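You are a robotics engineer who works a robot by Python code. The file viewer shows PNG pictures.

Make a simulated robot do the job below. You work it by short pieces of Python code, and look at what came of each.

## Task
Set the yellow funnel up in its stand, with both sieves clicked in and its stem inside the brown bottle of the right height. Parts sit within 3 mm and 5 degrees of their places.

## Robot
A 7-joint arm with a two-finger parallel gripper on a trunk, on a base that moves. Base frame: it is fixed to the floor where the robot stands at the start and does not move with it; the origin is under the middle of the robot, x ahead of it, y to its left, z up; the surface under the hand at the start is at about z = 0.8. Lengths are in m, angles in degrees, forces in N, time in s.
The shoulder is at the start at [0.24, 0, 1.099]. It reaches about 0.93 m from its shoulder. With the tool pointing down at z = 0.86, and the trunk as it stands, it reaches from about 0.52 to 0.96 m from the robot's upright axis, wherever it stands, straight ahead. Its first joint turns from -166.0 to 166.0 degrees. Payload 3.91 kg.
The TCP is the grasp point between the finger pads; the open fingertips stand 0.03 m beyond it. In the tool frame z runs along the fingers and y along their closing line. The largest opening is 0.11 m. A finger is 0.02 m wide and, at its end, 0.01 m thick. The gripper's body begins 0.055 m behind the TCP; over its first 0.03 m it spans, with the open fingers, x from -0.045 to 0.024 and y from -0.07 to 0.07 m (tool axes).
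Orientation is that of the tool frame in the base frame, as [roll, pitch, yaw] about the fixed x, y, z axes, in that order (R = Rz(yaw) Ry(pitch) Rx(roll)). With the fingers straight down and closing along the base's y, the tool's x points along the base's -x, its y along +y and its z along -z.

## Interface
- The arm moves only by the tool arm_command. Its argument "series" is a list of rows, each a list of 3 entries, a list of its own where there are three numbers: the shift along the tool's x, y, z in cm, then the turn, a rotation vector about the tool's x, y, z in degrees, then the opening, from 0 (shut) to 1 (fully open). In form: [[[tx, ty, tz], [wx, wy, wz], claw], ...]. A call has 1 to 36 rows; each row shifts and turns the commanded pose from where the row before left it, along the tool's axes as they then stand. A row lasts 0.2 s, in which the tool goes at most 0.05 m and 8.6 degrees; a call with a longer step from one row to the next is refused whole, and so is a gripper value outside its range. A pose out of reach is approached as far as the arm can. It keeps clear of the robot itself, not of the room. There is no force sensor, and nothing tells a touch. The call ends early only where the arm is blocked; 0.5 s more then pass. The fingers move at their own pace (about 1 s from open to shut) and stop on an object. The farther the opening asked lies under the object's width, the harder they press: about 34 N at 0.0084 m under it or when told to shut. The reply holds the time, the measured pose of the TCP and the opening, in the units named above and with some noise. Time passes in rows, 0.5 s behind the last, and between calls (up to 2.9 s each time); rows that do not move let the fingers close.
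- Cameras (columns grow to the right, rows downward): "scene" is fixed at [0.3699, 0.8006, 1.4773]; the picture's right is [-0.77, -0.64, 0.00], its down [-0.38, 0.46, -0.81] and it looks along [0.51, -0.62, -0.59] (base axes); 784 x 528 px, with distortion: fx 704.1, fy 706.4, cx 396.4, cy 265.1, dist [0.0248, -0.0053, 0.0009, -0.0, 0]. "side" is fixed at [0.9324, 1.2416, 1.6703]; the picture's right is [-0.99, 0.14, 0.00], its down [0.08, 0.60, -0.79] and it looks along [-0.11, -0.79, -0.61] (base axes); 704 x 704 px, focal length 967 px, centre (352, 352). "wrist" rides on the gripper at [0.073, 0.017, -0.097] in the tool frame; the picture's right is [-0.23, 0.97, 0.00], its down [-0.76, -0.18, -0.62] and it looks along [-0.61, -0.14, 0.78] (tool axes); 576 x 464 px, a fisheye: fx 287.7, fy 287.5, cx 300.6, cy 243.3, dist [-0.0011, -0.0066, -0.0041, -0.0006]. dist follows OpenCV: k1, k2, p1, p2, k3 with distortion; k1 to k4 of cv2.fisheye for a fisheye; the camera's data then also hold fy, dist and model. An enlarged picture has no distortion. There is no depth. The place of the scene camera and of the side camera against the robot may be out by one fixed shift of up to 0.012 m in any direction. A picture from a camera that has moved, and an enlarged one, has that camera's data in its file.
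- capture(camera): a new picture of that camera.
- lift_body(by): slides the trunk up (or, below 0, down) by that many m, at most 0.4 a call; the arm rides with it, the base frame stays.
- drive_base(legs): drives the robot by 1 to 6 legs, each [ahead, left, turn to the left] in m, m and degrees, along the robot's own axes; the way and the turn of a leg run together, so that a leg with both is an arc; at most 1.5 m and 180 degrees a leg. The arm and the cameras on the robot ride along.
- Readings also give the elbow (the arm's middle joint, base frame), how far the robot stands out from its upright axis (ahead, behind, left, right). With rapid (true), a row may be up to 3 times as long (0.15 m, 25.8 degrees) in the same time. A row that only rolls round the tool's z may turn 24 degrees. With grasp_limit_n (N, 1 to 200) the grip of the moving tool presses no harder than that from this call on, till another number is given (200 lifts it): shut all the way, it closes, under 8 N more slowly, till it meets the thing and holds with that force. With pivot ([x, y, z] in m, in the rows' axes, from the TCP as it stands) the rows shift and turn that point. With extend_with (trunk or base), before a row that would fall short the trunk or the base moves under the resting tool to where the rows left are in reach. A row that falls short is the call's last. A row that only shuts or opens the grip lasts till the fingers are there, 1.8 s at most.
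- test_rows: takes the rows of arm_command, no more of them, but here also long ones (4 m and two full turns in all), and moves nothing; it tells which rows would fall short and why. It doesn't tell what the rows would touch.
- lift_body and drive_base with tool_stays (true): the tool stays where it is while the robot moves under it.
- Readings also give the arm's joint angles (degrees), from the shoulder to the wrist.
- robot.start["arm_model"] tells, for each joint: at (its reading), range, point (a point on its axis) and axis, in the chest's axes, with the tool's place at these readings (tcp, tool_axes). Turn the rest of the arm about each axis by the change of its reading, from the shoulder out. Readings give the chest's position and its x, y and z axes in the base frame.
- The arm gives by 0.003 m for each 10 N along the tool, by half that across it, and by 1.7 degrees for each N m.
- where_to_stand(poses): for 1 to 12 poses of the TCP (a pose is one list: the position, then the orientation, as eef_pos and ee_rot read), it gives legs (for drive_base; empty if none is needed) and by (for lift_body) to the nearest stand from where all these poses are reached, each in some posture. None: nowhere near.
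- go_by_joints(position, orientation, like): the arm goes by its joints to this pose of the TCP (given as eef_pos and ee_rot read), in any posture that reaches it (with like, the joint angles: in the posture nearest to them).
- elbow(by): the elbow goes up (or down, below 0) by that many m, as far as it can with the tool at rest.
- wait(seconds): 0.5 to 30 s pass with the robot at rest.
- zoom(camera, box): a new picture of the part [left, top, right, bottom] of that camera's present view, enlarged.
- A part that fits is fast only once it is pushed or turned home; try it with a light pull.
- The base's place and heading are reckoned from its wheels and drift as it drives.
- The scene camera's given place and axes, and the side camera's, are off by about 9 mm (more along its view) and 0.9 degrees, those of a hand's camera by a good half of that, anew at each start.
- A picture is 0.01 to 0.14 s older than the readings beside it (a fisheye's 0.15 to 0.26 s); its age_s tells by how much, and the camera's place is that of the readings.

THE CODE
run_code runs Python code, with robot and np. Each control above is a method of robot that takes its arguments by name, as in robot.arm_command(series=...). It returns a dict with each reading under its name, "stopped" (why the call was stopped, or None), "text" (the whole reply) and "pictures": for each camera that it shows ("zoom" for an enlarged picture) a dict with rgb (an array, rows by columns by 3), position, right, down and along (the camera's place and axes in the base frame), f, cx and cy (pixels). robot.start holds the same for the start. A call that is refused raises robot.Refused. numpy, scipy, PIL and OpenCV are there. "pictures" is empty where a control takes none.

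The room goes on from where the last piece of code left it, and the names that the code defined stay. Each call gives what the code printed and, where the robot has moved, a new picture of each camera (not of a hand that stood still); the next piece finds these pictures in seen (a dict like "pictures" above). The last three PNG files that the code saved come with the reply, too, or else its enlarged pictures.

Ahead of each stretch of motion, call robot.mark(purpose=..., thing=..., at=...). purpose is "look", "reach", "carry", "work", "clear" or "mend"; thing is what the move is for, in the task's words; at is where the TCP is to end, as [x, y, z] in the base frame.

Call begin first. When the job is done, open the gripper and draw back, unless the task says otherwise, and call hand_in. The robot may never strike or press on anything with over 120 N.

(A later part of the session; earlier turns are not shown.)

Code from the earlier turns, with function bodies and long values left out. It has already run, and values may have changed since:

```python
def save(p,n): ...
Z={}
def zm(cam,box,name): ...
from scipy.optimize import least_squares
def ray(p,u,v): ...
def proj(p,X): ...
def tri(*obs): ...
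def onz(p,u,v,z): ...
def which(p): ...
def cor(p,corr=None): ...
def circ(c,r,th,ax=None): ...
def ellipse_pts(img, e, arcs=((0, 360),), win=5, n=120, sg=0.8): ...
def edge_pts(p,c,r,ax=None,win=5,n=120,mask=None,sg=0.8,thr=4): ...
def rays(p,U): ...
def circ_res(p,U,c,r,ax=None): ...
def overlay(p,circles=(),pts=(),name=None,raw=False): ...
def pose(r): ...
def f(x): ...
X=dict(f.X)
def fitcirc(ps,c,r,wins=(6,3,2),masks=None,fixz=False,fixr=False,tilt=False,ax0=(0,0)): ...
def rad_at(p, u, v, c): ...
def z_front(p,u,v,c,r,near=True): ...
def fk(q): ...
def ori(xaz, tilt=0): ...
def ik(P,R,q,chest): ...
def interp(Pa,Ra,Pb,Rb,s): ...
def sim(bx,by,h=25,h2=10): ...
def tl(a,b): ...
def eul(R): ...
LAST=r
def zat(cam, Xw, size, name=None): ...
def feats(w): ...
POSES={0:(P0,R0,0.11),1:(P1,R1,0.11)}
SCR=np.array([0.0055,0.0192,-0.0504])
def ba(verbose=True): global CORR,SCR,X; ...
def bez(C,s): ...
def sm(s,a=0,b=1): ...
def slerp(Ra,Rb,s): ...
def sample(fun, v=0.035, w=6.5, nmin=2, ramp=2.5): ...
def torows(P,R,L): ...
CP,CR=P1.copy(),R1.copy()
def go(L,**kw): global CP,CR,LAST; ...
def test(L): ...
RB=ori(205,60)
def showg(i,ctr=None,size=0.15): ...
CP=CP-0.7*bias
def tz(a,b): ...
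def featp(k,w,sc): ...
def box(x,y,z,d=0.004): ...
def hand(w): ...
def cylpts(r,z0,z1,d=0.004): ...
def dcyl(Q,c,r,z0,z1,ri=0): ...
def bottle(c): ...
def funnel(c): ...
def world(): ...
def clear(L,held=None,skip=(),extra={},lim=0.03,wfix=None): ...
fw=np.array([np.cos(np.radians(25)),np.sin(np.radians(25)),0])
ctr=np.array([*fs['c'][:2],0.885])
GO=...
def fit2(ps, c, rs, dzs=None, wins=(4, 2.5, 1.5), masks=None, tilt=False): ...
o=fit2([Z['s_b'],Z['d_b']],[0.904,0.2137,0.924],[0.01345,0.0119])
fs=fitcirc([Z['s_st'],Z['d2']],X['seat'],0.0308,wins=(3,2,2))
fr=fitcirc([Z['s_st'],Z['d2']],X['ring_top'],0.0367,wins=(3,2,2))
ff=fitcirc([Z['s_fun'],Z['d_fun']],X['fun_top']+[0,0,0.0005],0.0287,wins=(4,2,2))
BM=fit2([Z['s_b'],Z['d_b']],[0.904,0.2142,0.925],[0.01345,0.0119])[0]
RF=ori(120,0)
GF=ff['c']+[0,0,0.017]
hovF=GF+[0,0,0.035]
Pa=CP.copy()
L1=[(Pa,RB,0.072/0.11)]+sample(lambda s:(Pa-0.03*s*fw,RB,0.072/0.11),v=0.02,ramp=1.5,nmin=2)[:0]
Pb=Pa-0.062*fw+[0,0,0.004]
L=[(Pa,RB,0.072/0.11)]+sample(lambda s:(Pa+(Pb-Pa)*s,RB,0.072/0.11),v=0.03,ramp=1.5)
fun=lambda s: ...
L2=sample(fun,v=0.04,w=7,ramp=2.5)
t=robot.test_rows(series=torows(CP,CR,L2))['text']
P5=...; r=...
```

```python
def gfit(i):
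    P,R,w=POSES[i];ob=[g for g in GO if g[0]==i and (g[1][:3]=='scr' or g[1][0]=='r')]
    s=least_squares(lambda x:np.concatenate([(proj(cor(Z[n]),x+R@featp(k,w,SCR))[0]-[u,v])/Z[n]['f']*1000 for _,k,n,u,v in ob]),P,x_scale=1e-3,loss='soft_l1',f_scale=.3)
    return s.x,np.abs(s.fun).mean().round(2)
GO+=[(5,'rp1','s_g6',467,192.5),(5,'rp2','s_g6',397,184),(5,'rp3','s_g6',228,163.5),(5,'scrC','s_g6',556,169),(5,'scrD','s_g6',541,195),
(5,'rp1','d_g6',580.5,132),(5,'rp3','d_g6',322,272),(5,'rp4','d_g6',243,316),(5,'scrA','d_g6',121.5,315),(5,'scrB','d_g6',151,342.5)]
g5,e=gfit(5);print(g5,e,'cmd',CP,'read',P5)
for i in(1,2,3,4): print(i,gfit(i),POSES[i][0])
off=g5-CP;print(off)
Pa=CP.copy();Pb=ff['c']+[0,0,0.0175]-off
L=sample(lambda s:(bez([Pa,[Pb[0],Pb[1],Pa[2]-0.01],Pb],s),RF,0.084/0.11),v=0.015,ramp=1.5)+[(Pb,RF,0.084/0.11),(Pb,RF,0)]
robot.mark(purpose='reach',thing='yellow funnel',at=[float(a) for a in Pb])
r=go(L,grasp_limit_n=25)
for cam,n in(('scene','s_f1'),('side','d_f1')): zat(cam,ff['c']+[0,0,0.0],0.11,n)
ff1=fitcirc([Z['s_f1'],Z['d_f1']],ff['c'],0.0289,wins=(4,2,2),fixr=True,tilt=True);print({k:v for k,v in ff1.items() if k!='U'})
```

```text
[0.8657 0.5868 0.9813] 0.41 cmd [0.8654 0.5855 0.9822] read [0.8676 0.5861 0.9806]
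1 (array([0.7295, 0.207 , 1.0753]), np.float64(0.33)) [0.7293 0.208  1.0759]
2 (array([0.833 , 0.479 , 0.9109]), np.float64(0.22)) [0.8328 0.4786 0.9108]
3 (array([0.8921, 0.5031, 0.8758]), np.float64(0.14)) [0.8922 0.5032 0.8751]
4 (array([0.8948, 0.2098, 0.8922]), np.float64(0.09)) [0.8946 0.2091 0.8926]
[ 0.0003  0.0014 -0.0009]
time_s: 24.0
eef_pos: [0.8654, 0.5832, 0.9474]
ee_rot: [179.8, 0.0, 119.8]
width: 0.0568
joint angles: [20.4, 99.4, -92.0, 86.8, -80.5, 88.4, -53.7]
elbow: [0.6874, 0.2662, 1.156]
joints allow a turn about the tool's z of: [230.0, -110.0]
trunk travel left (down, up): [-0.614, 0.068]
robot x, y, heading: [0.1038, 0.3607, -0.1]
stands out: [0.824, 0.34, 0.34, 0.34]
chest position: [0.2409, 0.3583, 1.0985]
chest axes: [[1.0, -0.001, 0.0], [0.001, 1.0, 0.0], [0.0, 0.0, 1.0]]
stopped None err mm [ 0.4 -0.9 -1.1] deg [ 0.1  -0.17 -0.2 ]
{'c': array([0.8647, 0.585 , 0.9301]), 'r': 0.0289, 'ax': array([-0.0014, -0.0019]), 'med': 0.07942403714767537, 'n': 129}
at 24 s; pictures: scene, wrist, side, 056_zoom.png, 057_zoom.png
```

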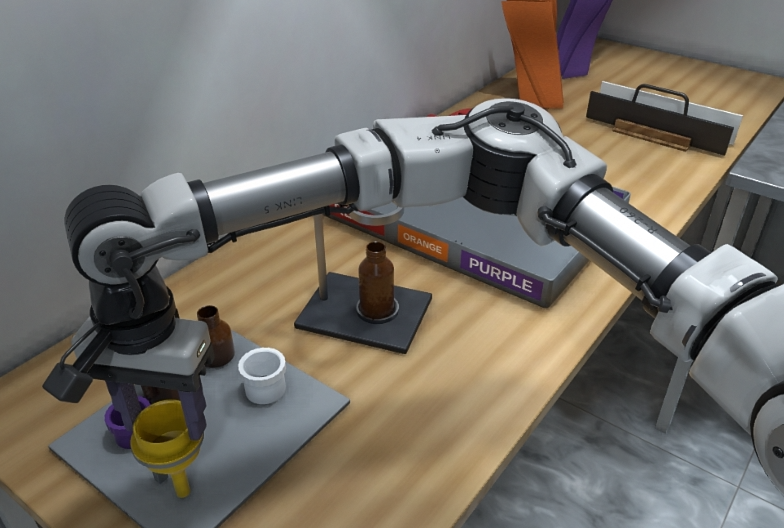

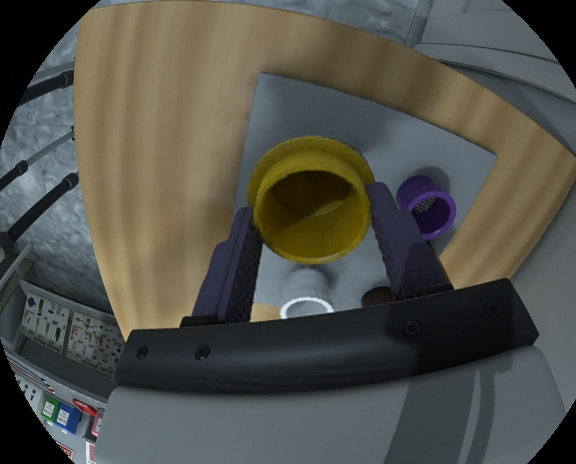

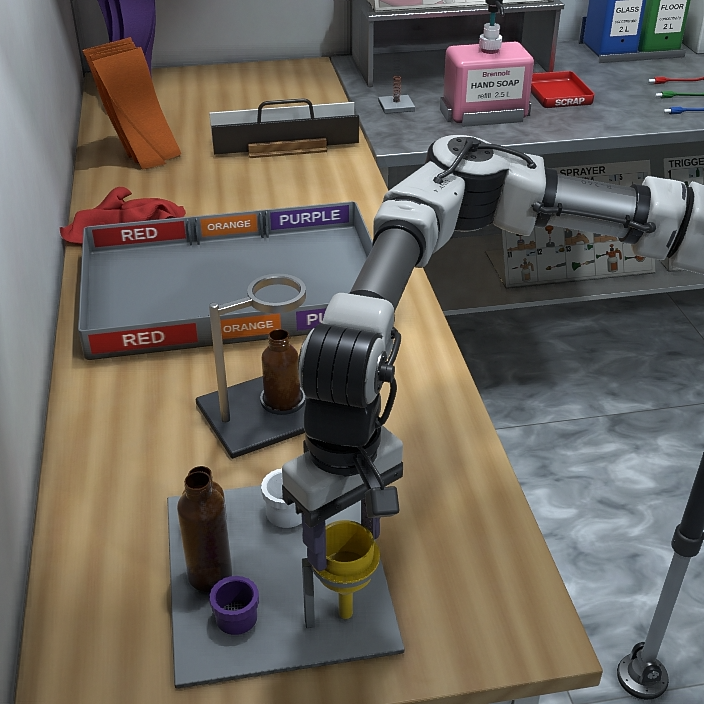

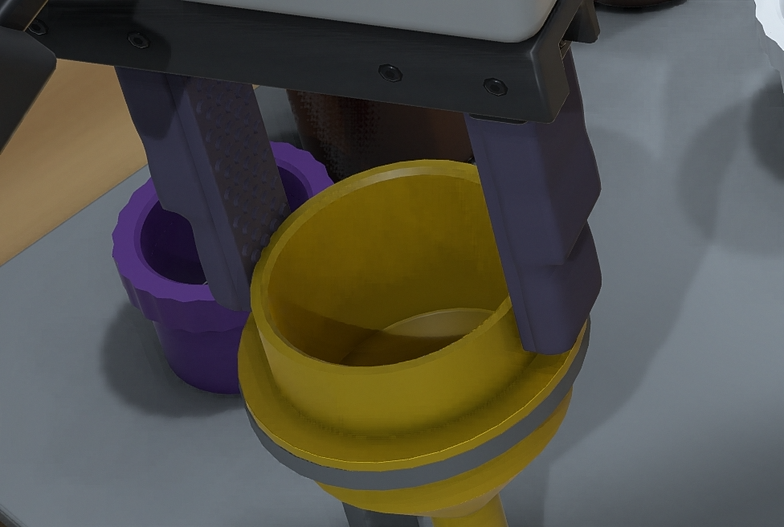

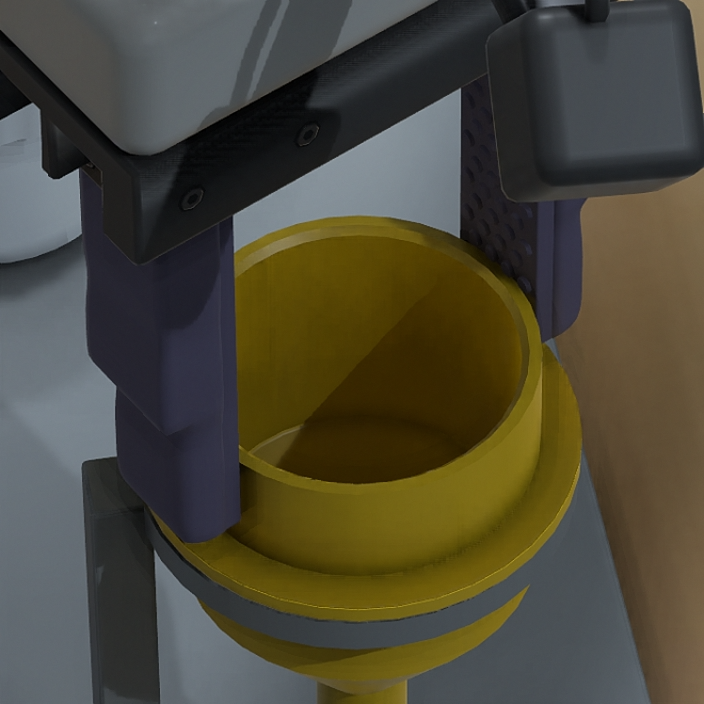

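```python
from scipy.interpolate import BSpline
def bsp(C,k=2):
    C=np.array(C,float);n=len(C);t=np.concatenate([[0]*k,np.linspace(0,1,n-k+1),[1]*k]);b=BSpline(t,C,k);return lambda s:b(min(max(s,0),1))
Pa=CP.copy();RC=fr['c'];FC=ff1['c']
hovR=Pa+np.array([*(RC[:2]-FC[:2]),RC[2]+0.048-FC[2]])
top=Pa[2]+0.215
cv=bsp([Pa,Pa+[0,0,0.03],Pa+[0,0,0.155],[Pa[0]+0.015,Pa[1]-0.16,top],[hovR[0],hovR[1]+0.09,top+0.003],[hovR[0],hovR[1],top],hovR+[0,0,0.03],hovR])
L=sample(lambda s:(cv(s),RF,0),v=0.04,ramp=3.5)
held=(np.vstack([cylpts(.0287,-.043,0),cylpts(.035,-.02,-.017),cylpts(.018,-.058,-.056),cylpts(.0075,-.113,-.07)])+FC-CP)@RF
clear(L,held,skip=('funnel',),extra={'mid':bottle(BM)},wfix=0.058);test(L)
for l in L: print(l[0])
```

```text
{'fing-park': (9.0, 0), 'held-floor': (7.9, 0), 'held-park': (-0.2, 0), 'held-ring': (6.2, 18), 'held-post': (9.8, 18), 'held-mid': (6.1, 18)}
19 rows every row is in reach
[0.865  0.5841 0.9541]
[0.865  0.5841 0.9709]
[0.865  0.5841 0.9988]
[0.865  0.5841 1.0378]
[0.8657 0.5768 1.0758]
[0.8679 0.553  1.1063]
[0.871  0.5201 1.1269]
[0.8745 0.4838 1.1408]
[0.8788 0.4466 1.1521]
[0.884  0.4088 1.1604]
[0.8904 0.3706 1.1648]
[0.8973 0.3321 1.1656]
[0.902  0.2934 1.1657]
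[0.9036 0.2544 1.1649]
[0.9036 0.2193 1.1504]
[0.9036 0.2126 1.1128]
[0.9036 0.2126 1.0849]
[0.9036 0.2126 1.0681]
[0.9036 0.2126 1.0626]
at 24 s; pictures: scene, wrist, side
```

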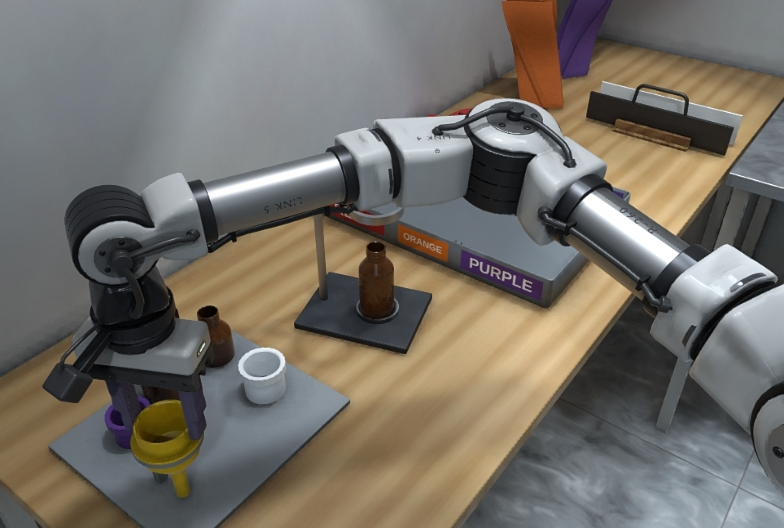

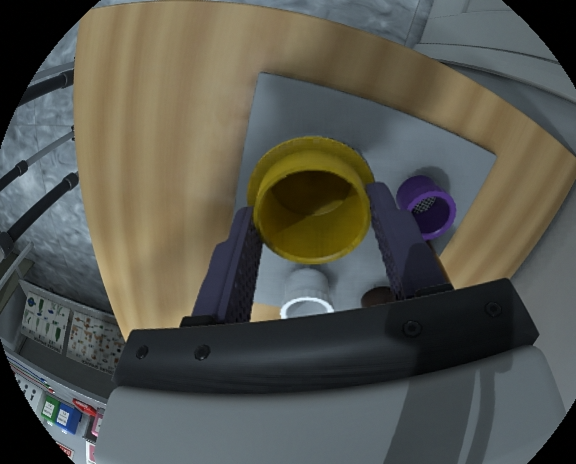

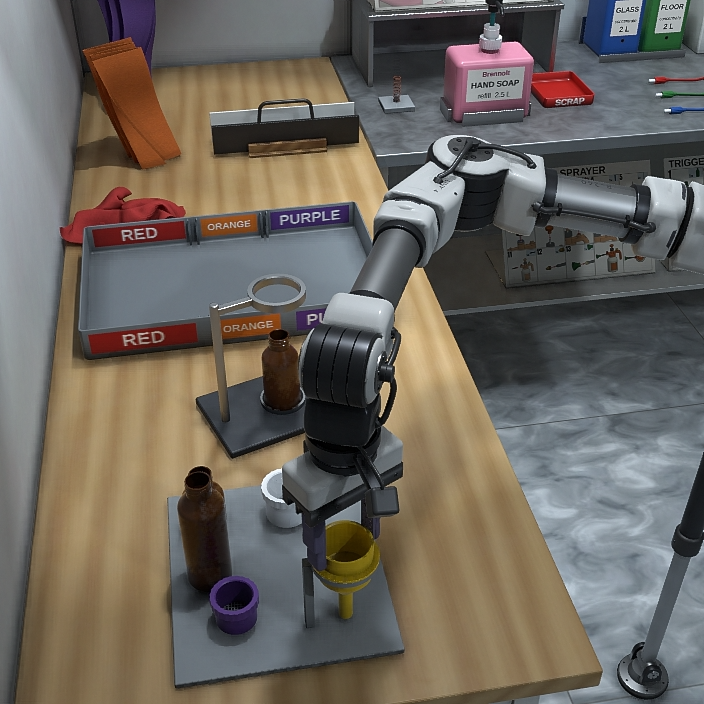

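```python
robot.mark(purpose='carry',thing='yellow funnel',at=[float(a) for a in hovR-[0,0,0.028]])
r=go(L)
for cam,n in(('scene','s_f2'),('side','d_f2')): zat(cam,RC+[0,0,0.0],0.19,n)
for cam,n in(('scene','s_f3'),('side','d_f3')): zat(cam,RC+[0,0,0.025],0.10,n)
ff2=fitcirc([Z['s_f3'],Z['d_f3']],RC+[0,0,0.048],0.0289,wins=(8,5,3,2),fixr=True,tilt=True);print({k:v for k,v in ff2.items() if k!='U'},RC)
for n in('s_f3','d_f3'): overlay(Z[n],circles=[(ff2['c'],ff2['r'],ff2['ax']),(RC,fr['r']),(ff2['c']-[0,0,0.042],0.0289)],name=n+'.png')
save(Z['d_f2'],'d_f2.png')
```

```text
time_s: 28.2
eef_pos: [0.9052, 0.2116, 1.0634]
ee_rot: [-179.9, -0.1, 119.8]
width: 0.0568
joint angles: [54.4, 103.0, -80.3, 77.3, -79.2, 102.4, -94.8]
elbow: [0.5764, 0.0958, 1.1883]
joints allow a turn about the tool's z of: [270.0, -70.0]
trunk travel left (down, up): [-0.614, 0.068]
robot x, y, heading: [0.1038, 0.3607, -0.1]
stands out: [0.864, 0.34, 0.34, 0.34]
chest position: [0.241, 0.3583, 1.0985]
chest axes: [[1.0, -0.001, 0.0], [0.001, 1.0, 0.0], [0.0, 0.0, 1.0]]
stopped None err mm [ 1.6 -1.   0.8] deg [ 0.04  0.14 -0.2 ]
{'c': array([0.9036, 0.2138, 1.0456]), 'r': 0.0289, 'ax': array([-0.0052,  0.0041]), 'med': 0.060342073488811945, 'n': 182} [0.9033 0.2135 0.9961]
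at 28 s; pictures: scene, wrist, side, s_f3.png, d_f3.png, d_f2.png
```

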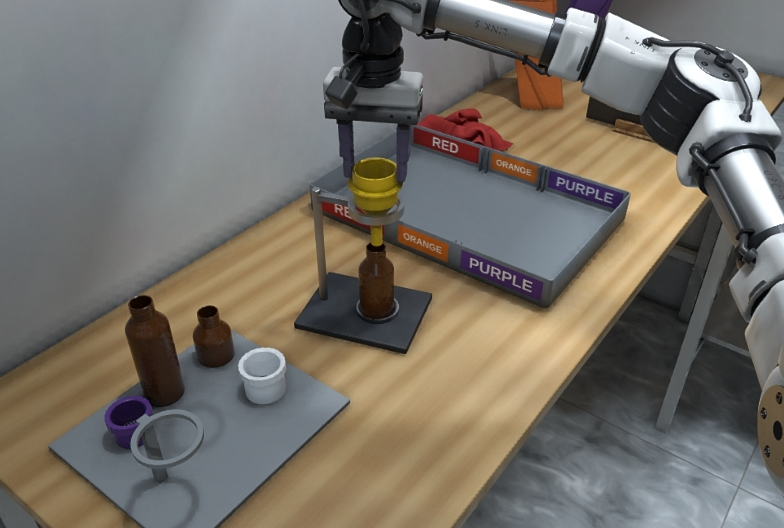

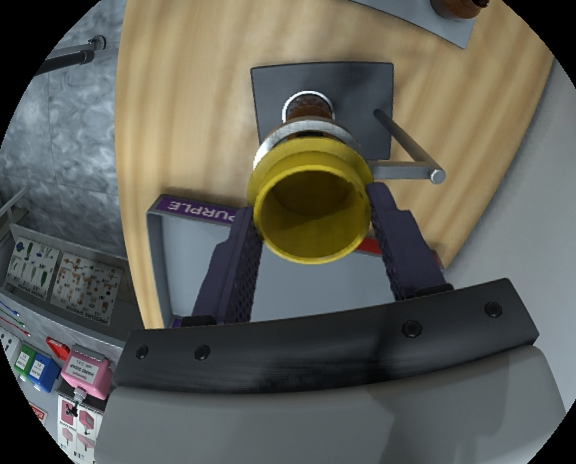

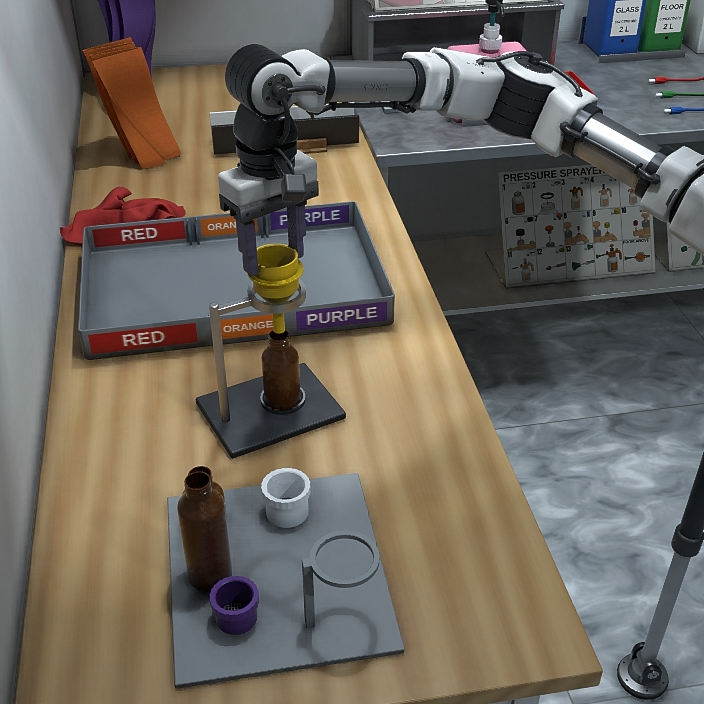

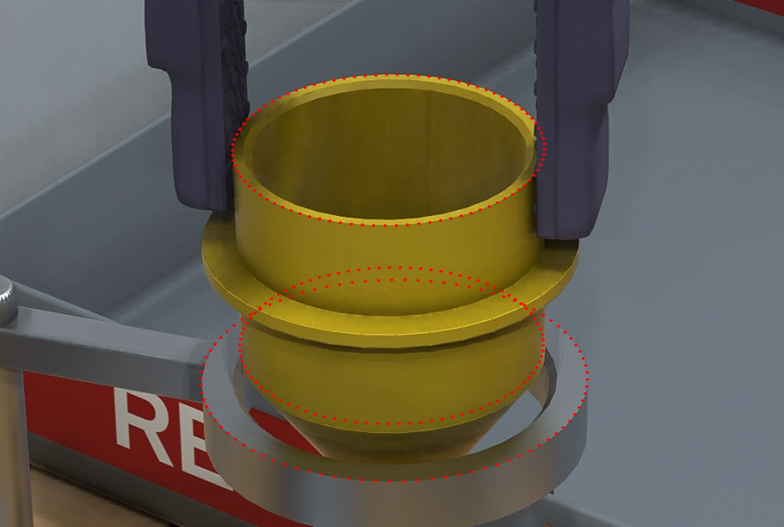

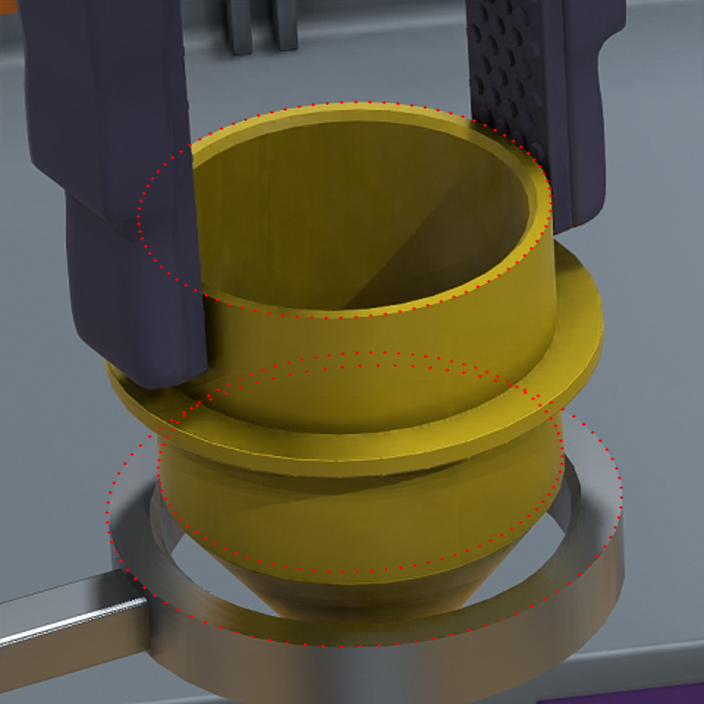

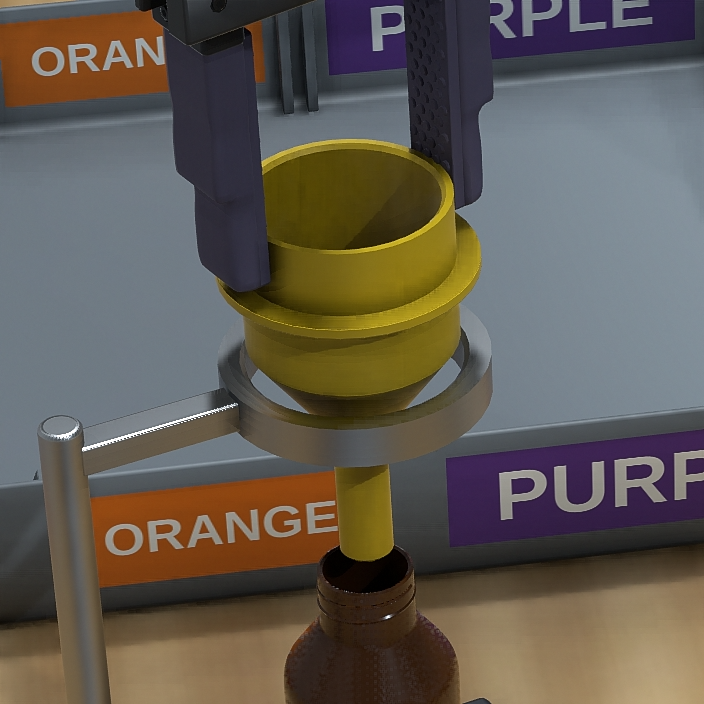

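```python
Pa=CP.copy();Pb=Pa+[-0.0002,-0.0002,-0.0310]
L=sample(lambda s:(Pa+(Pb-Pa)*s,RF,0),v=0.006,ramp=2)
r=go(L)
for cam,n in(('scene','s_f4'),('side','d_f4')): zat(cam,RC+[0,0,-0.025],0.16,n)
ff3=fitcirc([Z['s_f4'],Z['d_f4']],RC+[0,0,0.020],0.0289,wins=(5,3,2),fixr=True,tilt=True);print({k:v for k,v in ff3.items() if k!='U'},RC)
print(fitcirc([Z['s_f4'],Z['d_f4']],RC,0.0369,wins=(2,2),fixr=True)['c'])
```

```text
time_s: 29.9
eef_pos: [0.9047, 0.212, 1.0349]
ee_rot: [-180.0, -0.1, 119.8]
width: 0.0568
joint angles: [55.3, 100.8, -81.7, 79.8, -80.7, 100.0, -93.8]
elbow: [0.5735, 0.0878, 1.1704]
joints allow a turn about the tool's z of: [270.0, -70.0]
trunk travel left (down, up): [-0.614, 0.068]
robot x, y, heading: [0.1039, 0.3607, -0.1]
stands out: [0.862, 0.34, 0.34, 0.34]
chest position: [0.2406, 0.3583, 1.0987]
chest axes: [[1.0, -0.001, 0.0005], [0.001, 1.0, 0.0], [-0.0005, 0.0, 1.0]]
stopped None err mm [ 1.3 -0.4  3.3] deg [ 0.09  0.05 -0.2 ]
{'c': array([0.9046, 0.2119, 1.0163]), 'r': 0.0289, 'ax': array([-0.0036, -0.0038]), 'med': 0.10519738366410528, 'n': 155} [0.9033 0.2135 0.9961]
[0.9032 0.2134 0.996 ]
at 30 s; pictures: scene, wrist, side, 068_zoom.png, 069_zoom.png
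```

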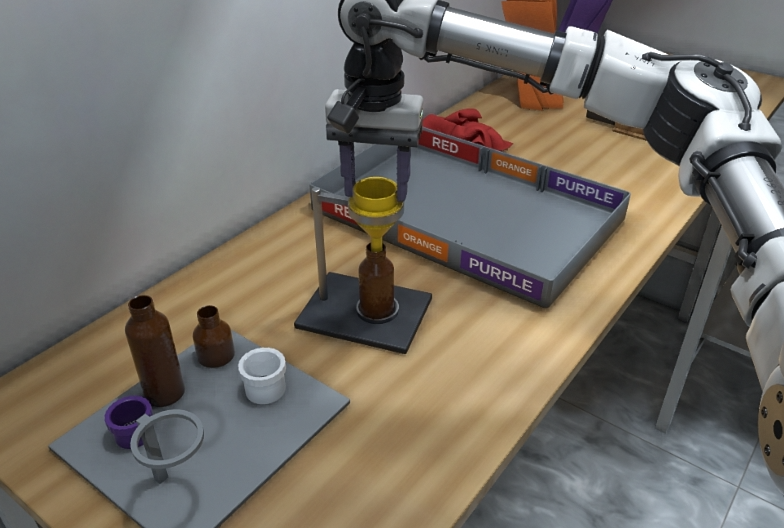

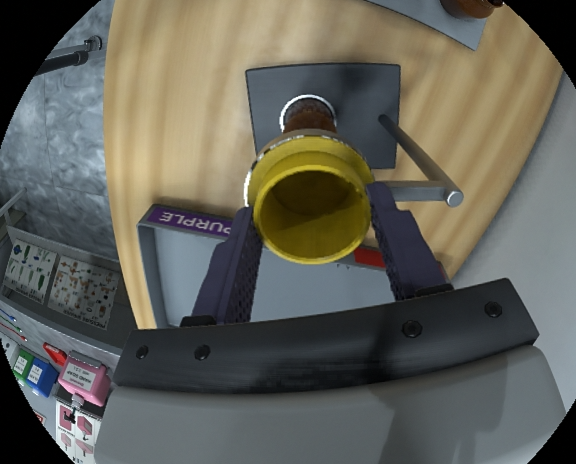

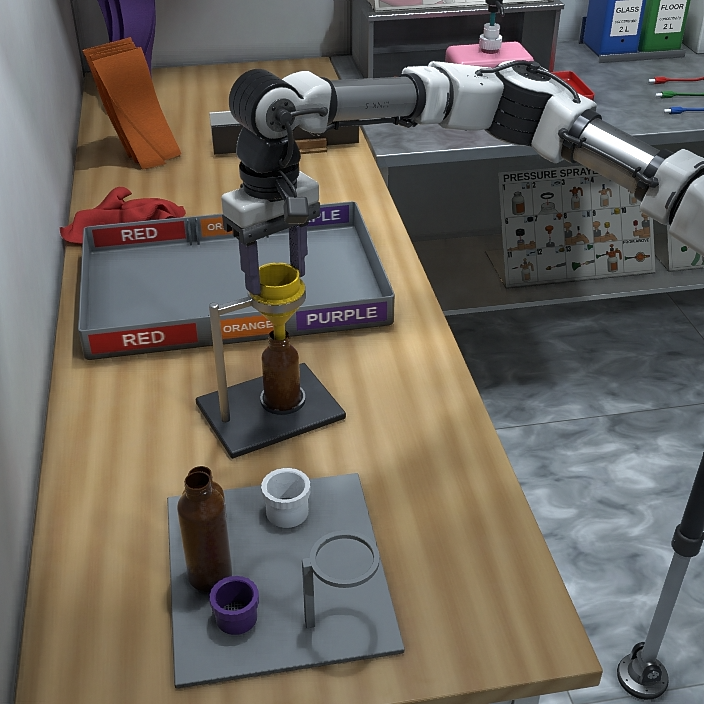

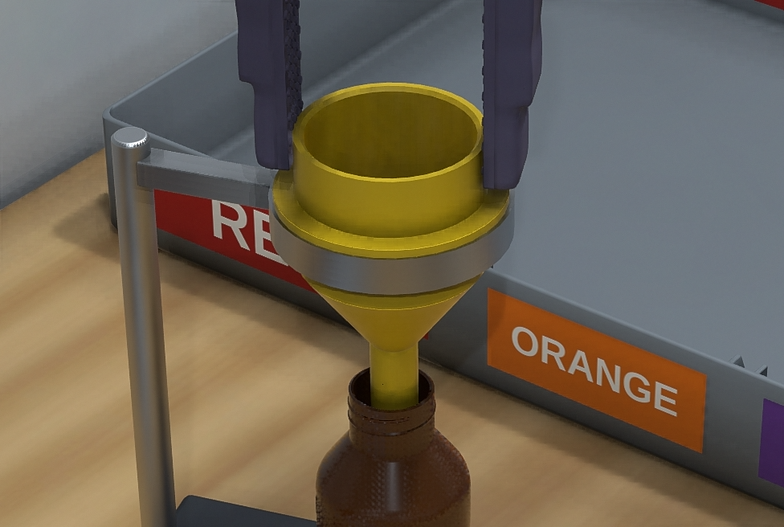

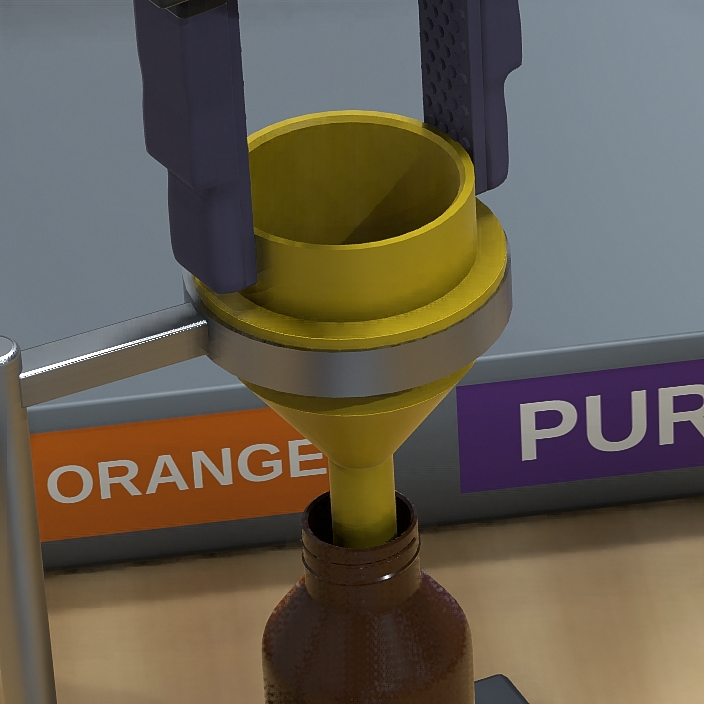

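```python
fwv=fitcirc([Z['s_wh'],Z['d_wh']],X['wh_top']+[0,0,0.0007],0.0288,wins=(5,3,3));print({k:v for k,v in fwv.items() if k!='U'})
WC=fwv['c'];GW=WC+[0,0,0.0225]-np.array([0.0001,0.001,-0.0009])
FS=RC+[0,0,0.020];ow=0.080/0.11
Pa=CP.copy();Pb=Pa+[0,0,0.032]
L1=[(Pa,RF,ow)]+sample(lambda s:(Pa+(Pb-Pa)*s,RF,ow),v=0.025,ramp=1.2)
cv=bsp([Pb,Pb+[0,0.03,0.012],[GW[0],GW[1]-0.06,Pb[2]],[GW[0],GW[1],GW[2]+0.11],GW+[0,0,0.03],GW])
L2=sample(lambda s:(cv(s),RF,ow),v=0.036,ramp=3)
ex={'mid':bottle(BM),'funnel':funnel(FS)}
clear(L1+L2,extra=ex);t=robot.test_rows(series=torows(CP,CR,L1+L2))['text'];print(t,len(L1),len(L2))
```

```text
{'c': array([0.9147, 0.4212, 0.8556]), 'r': np.float64(0.0287726881605246), 'ax': array([0., 0.]), 'med': 0.17253412407530927, 'n': 214}
{'fing-funnel': (5.2, 0), 'fing-ring': (7.3, 0), 'fing-post': (6.6, 0), 'fing-white': (10.9, 15), 'fing-short': (26.4, 15)}
every row is in reach 4 13
at 30 s; pictures: scene, wrist, side
```

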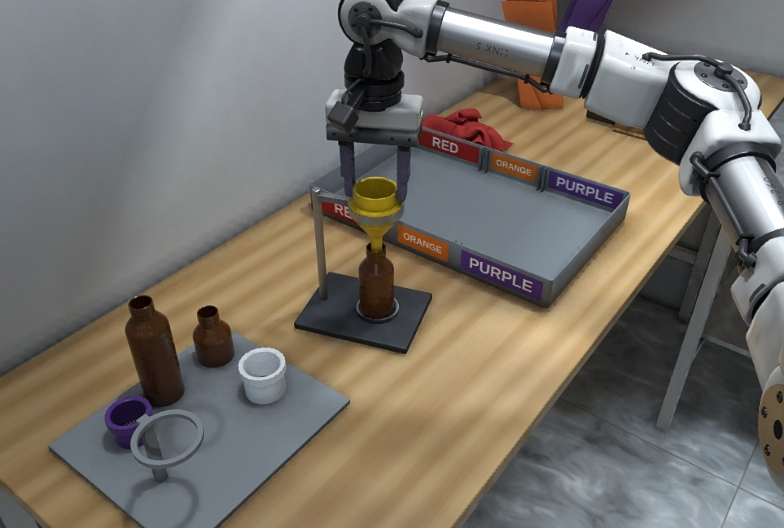

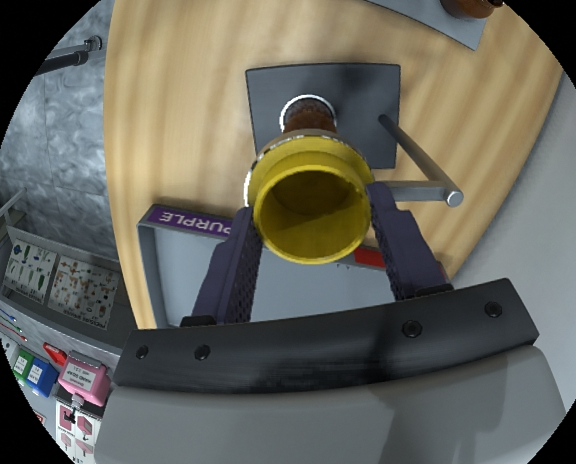

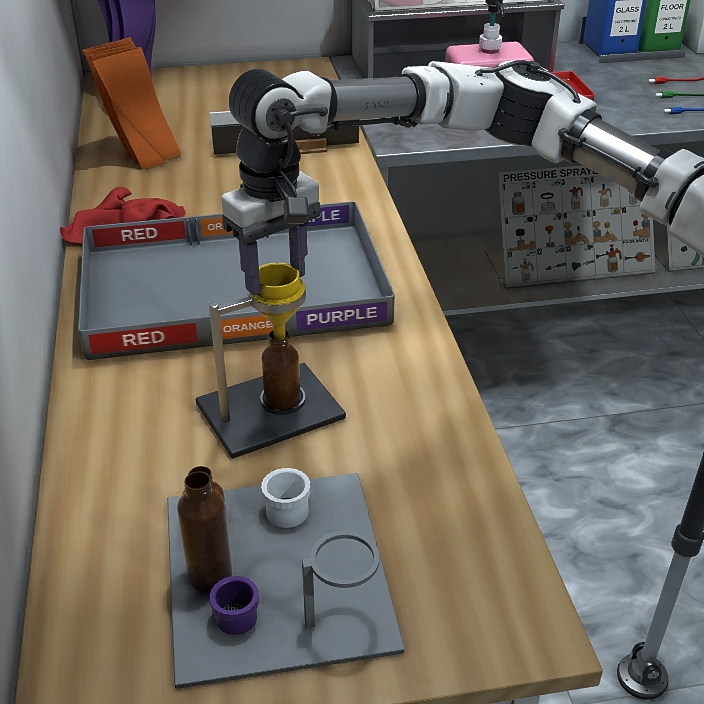

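```python
robot.mark(purpose='clear',thing='yellow funnel',at=[float(a) for a in Pb])
r=go(L1)
if r['stopped'] is None and r['width']>0.076:
    robot.mark(purpose='reach',thing='white sieve',at=[float(a) for a in GW])
    r=go(L2)
    P6,R6=pose(LAST);POSES[6]=(0.6*CP+0.4*P6,R6,LAST['width']);W6=seen['wrist']
    P,R,w=POSES[6]
    for cam,n in(('scene','s_g7'),('side','d_g7')):
        p=zat(cam,P+[0,0,0.005],0.15,n)
        U={k:proj(cor(p),P+R@featp(k,w,SCR))[0] for k in('rp1','rp2','rp3','rp4','scrA','scrB','scrC','scrD')};print(n,{k:v.round(1) for k,v in U.items()})
        overlay(p,pts=[proj(cor(p),P+R@np.array([0.01,sy*w/2,0.03]))[0] for sy in(-1,1)],name=n+'.png')
```

```text
time_s: 31.5
eef_pos: [0.9038, 0.2115, 1.0633]
ee_rot: [179.9, -0.1, 119.8]
width: 0.08
joint angles: [54.8, 103.0, -80.2, 77.9, -79.1, 102.1, -94.4]
elbow: [0.5693, 0.0912, 1.1851]
joints allow a turn about the tool's z of: [270.0, -70.0]
trunk travel left (down, up): [-0.614, 0.068]
robot x, y, heading: [0.1038, 0.3607, -0.1]
stands out: [0.862, 0.34, 0.34, 0.34]
chest position: [0.2409, 0.3583, 1.0985]
chest axes: [[1.0, -0.001, 0.0], [0.001, 1.0, 0.0], [0.0, 0.0, 1.0]]
stopped None err mm [ 0.4 -0.9 -0.3] deg [ 0.14 -0.04 -0.2 ]
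time_s: 34.5
eef_pos: [0.9159, 0.4197, 0.8783]
ee_rot: [-180.0, -0.1, 119.8]
width: 0.08
joint angles: [36.5, 90.2, -92.8, 85.3, -89.6, 87.2, -71.0]
elbow: [0.655, 0.1736, 1.1002]
joints allow a turn about the tool's z of: [240.0, -100.0]
trunk travel left (down, up): [-0.614, 0.068]
robot x, y, heading: [0.1038, 0.3607, -0.1]
stands out: [0.874, 0.34, 0.34, 0.34]
chest position: [0.2427, 0.3586, 1.1022]
chest axes: [[1.0, -0.001, 0.0], [0.001, 1.0, 0.0], [0.0, 0.0, 1.0]]
stopped None err mm [ 1.3 -0.5 -0.7] deg [ 0.09  0.05 -0.2 ]
s_g7 {'rp1': array([507.9, 174. ]), 'rp2': array([433.6, 165.4]), 'rp3': array([245.3, 143.6]), 'rp4': array([172.7, 135.1]), 'scrA': array([182.8, 108.4]), 'scrB': array([167.8, 133.8]), 'scrC': array([581. , 154.1]), 'scrD': array([570. , 180.4])}
d_g7 {'rp1': array([585.7, 105.2]), 'rp2': array([505.7, 145.2]), 'rp3': array([294.1, 251. ]), 'rp4': array([208.8, 293.7]), 'scrA': array([ 92.5, 297. ]), 'scrB': array([121.8, 326.7]), 'scrC': array([549.3,  71.2]), 'scrD': array([579.9,  98.1])}
at 35 s; pictures: scene, wrist, side, s_g7.png, d_g7.png
```

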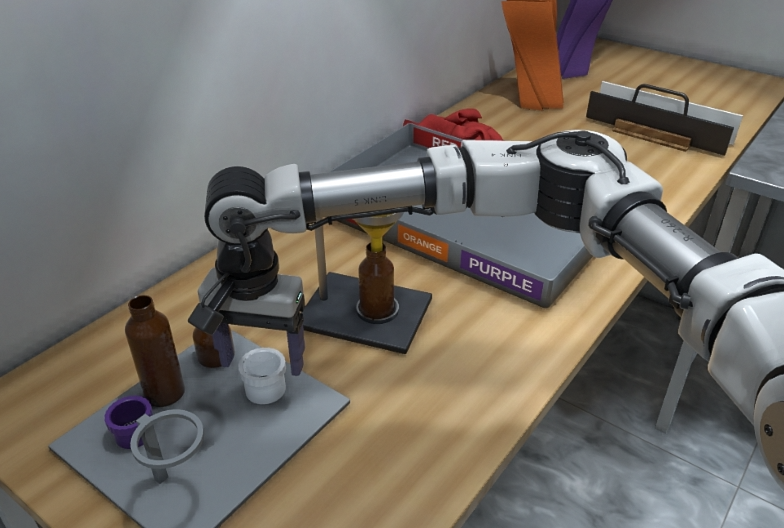

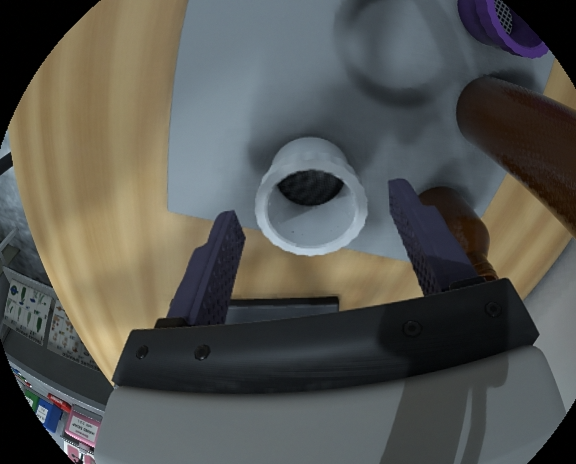

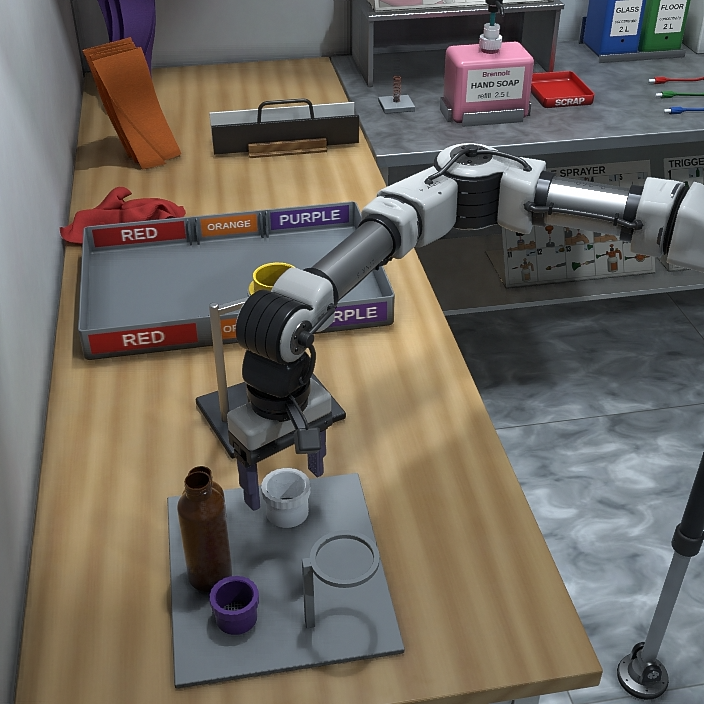

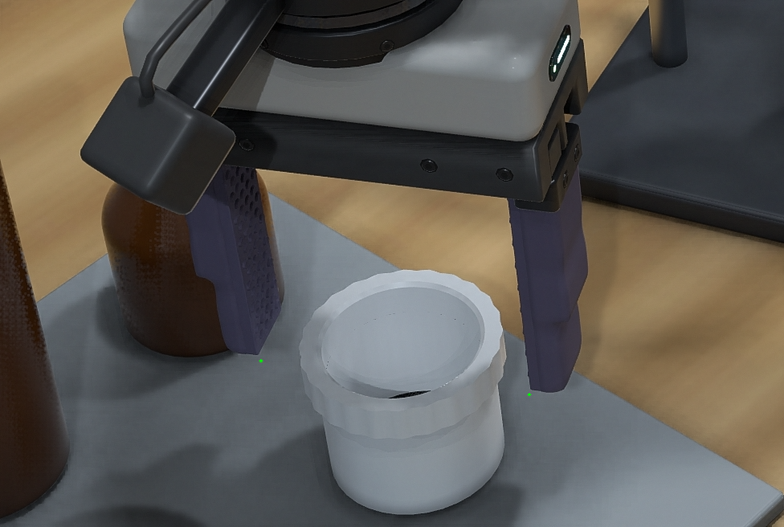

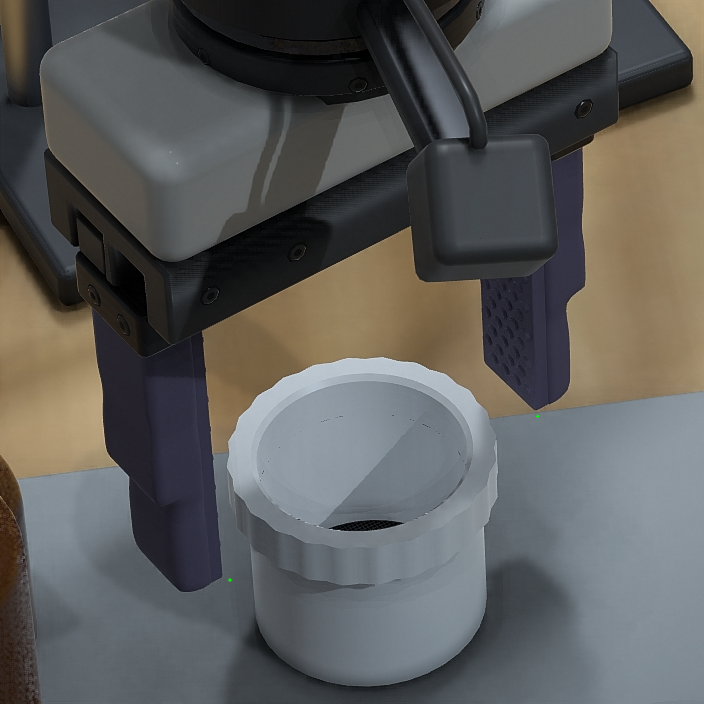

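```python
GO+=[(6,'rp1','s_g7',504.5,174.5),(6,'rp2','s_g7',429,165.5),(6,'rp3','s_g7',246,145.5),(6,'rp1','d_g7',584.5,108.5),(6,'rp3','d_g7',297,252.5),(6,'rp4','d_g7',210,295.5),(6,'scrA','d_g7',93.5,295),(6,'scrB','d_g7',122.5,324)]
g6,e=gfit(6);print(g6,e,CP)
a=tz(('s_g7',259,355),('d_g7',222,577));b=tz(('s_g7',529,389),('d_g7',535,409));print(a,b,RF.T@(a-WC),RF.T@(b-WC),np.linalg.norm(a-b))
print('flange bottom',z_front(Z['d_g7'],362,584,WC,0.0288),z_front(Z['s_g7'],405,438,WC,0.0288),'top',z_front(Z['d_g7'],362,547,WC,0.0288),'bottom',z_front(Z['d_g7'],368,686,WC,0.025))
```

```text
[0.915  0.4212 0.8794] 0.34 [0.9146 0.4202 0.879 ]
[0.9465 0.4477 0.849 ] [0.8759 0.4082 0.8501] [0.0071 0.0408 0.0066] [ 0.0082 -0.0402  0.0055] 0.08098859365592496
flange bottom 0.8448 0.8445 top 0.8558 bottom 0.8095
at 35 s; pictures: none, as the robot has not moved
```

```python
Pa=CP+[0,0,-0.0025]
robot.mark(purpose='reach',thing='white sieve',at=[float(a) for a in Pa])
r=go([(Pa,RF,ow),(Pa,RF,0)],grasp_limit_n=200)
hovW=Pa+np.array([*(RC[:2]-WC[:2]),1.0162+0.007+0.048-WC[2]])+[0.0,0.0,-0.001]
top=hovW[2]+0.022
cv=bsp([Pa,Pa+[0,0,0.03],[Pa[0],Pa[1]-0.005,Pa[2]+0.13],[hovW[0]+0.004,hovW[1]+0.12,top],[hovW[0],hovW[1],top+0.004],hovW])
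L=sample(lambda s:(cv(s),RF,0),v=0.036,ramp=3)
held=(np.vstack([cylpts(.0288,-.011,0),cylpts(.025,-.048,-.011)])+WC-Pa)@RF
clear(L,held,skip=('white',),extra=ex,wfix=0.058);t=robot.test_rows(series=torows(CP,CR,L))['text'];print(t)
if 0.054<r['width']<0.059 and 'every row' in t:
    robot.mark(purpose='carry',thing='white sieve',at=[float(a) for a in hovW-[0,0,0.044]])
    r=go(L)
    for cam,n in(('scene','s_w1'),('side','d_w1')): zat(cam,RC+[0,0,0.045],0.11,n)
```

```text
time_s: 36.0
eef_pos: [0.9163, 0.4182, 0.8756]
ee_rot: [-180.0, 0.0, 119.8]
width: 0.0568
joint angles: [36.5, 90.0, -93.0, 85.4, -89.8, 87.0, -71.0]
elbow: [0.6524, 0.1708, 1.0991]
joints allow a turn about the tool's z of: [240.0, -100.0]
trunk travel left (down, up): [-0.614, 0.068]
robot x, y, heading: [0.1038, 0.3607, -0.1]
stands out: [0.874, 0.34, 0.34, 0.34]
chest position: [0.2427, 0.3586, 1.1021]
chest axes: [[1.0, -0.001, 0.0], [0.001, 1.0, 0.0], [0.0, 0.0, 1.0]]
stopped None err mm [ 1.7 -2.  -0.9] deg [-0.   0.  -0.2]
{'held-floor': (-1.5, 0), 'held-funnel': (6.1, 13), 'held-ring': (27.6, 13), 'held-post': (29.5, 13)}
every row is in reach
time_s: 39.2
eef_pos: [0.9046, 0.2129, 1.0903]
ee_rot: [-180.0, 0.0, 119.7]
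width: 0.0568
joint angles: [53.9, 104.5, -78.5, 75.7, -78.4, 104.4, -95.0]
elbow: [0.5769, 0.0953, 1.1979]
joints allow a turn about the tool's z of: [270.0, -70.0]
trunk travel left (down, up): [-0.614, 0.068]
robot x, y, heading: [0.1038, 0.3607, -0.1]
stands out: [0.862, 0.34, 0.34, 0.34]
chest position: [0.2427, 0.3586, 1.1021]
chest axes: [[1.0, -0.001, 0.0], [0.001, 1.0, 0.0], [0.0, 0.0, 1.0]]
stopped None err mm [ 1.4  0.4 -0.8] deg [-0.   0.  -0.3]
at 39 s; pictures: scene, wrist, side, 081_zoom.png, 082_zoom.png
```

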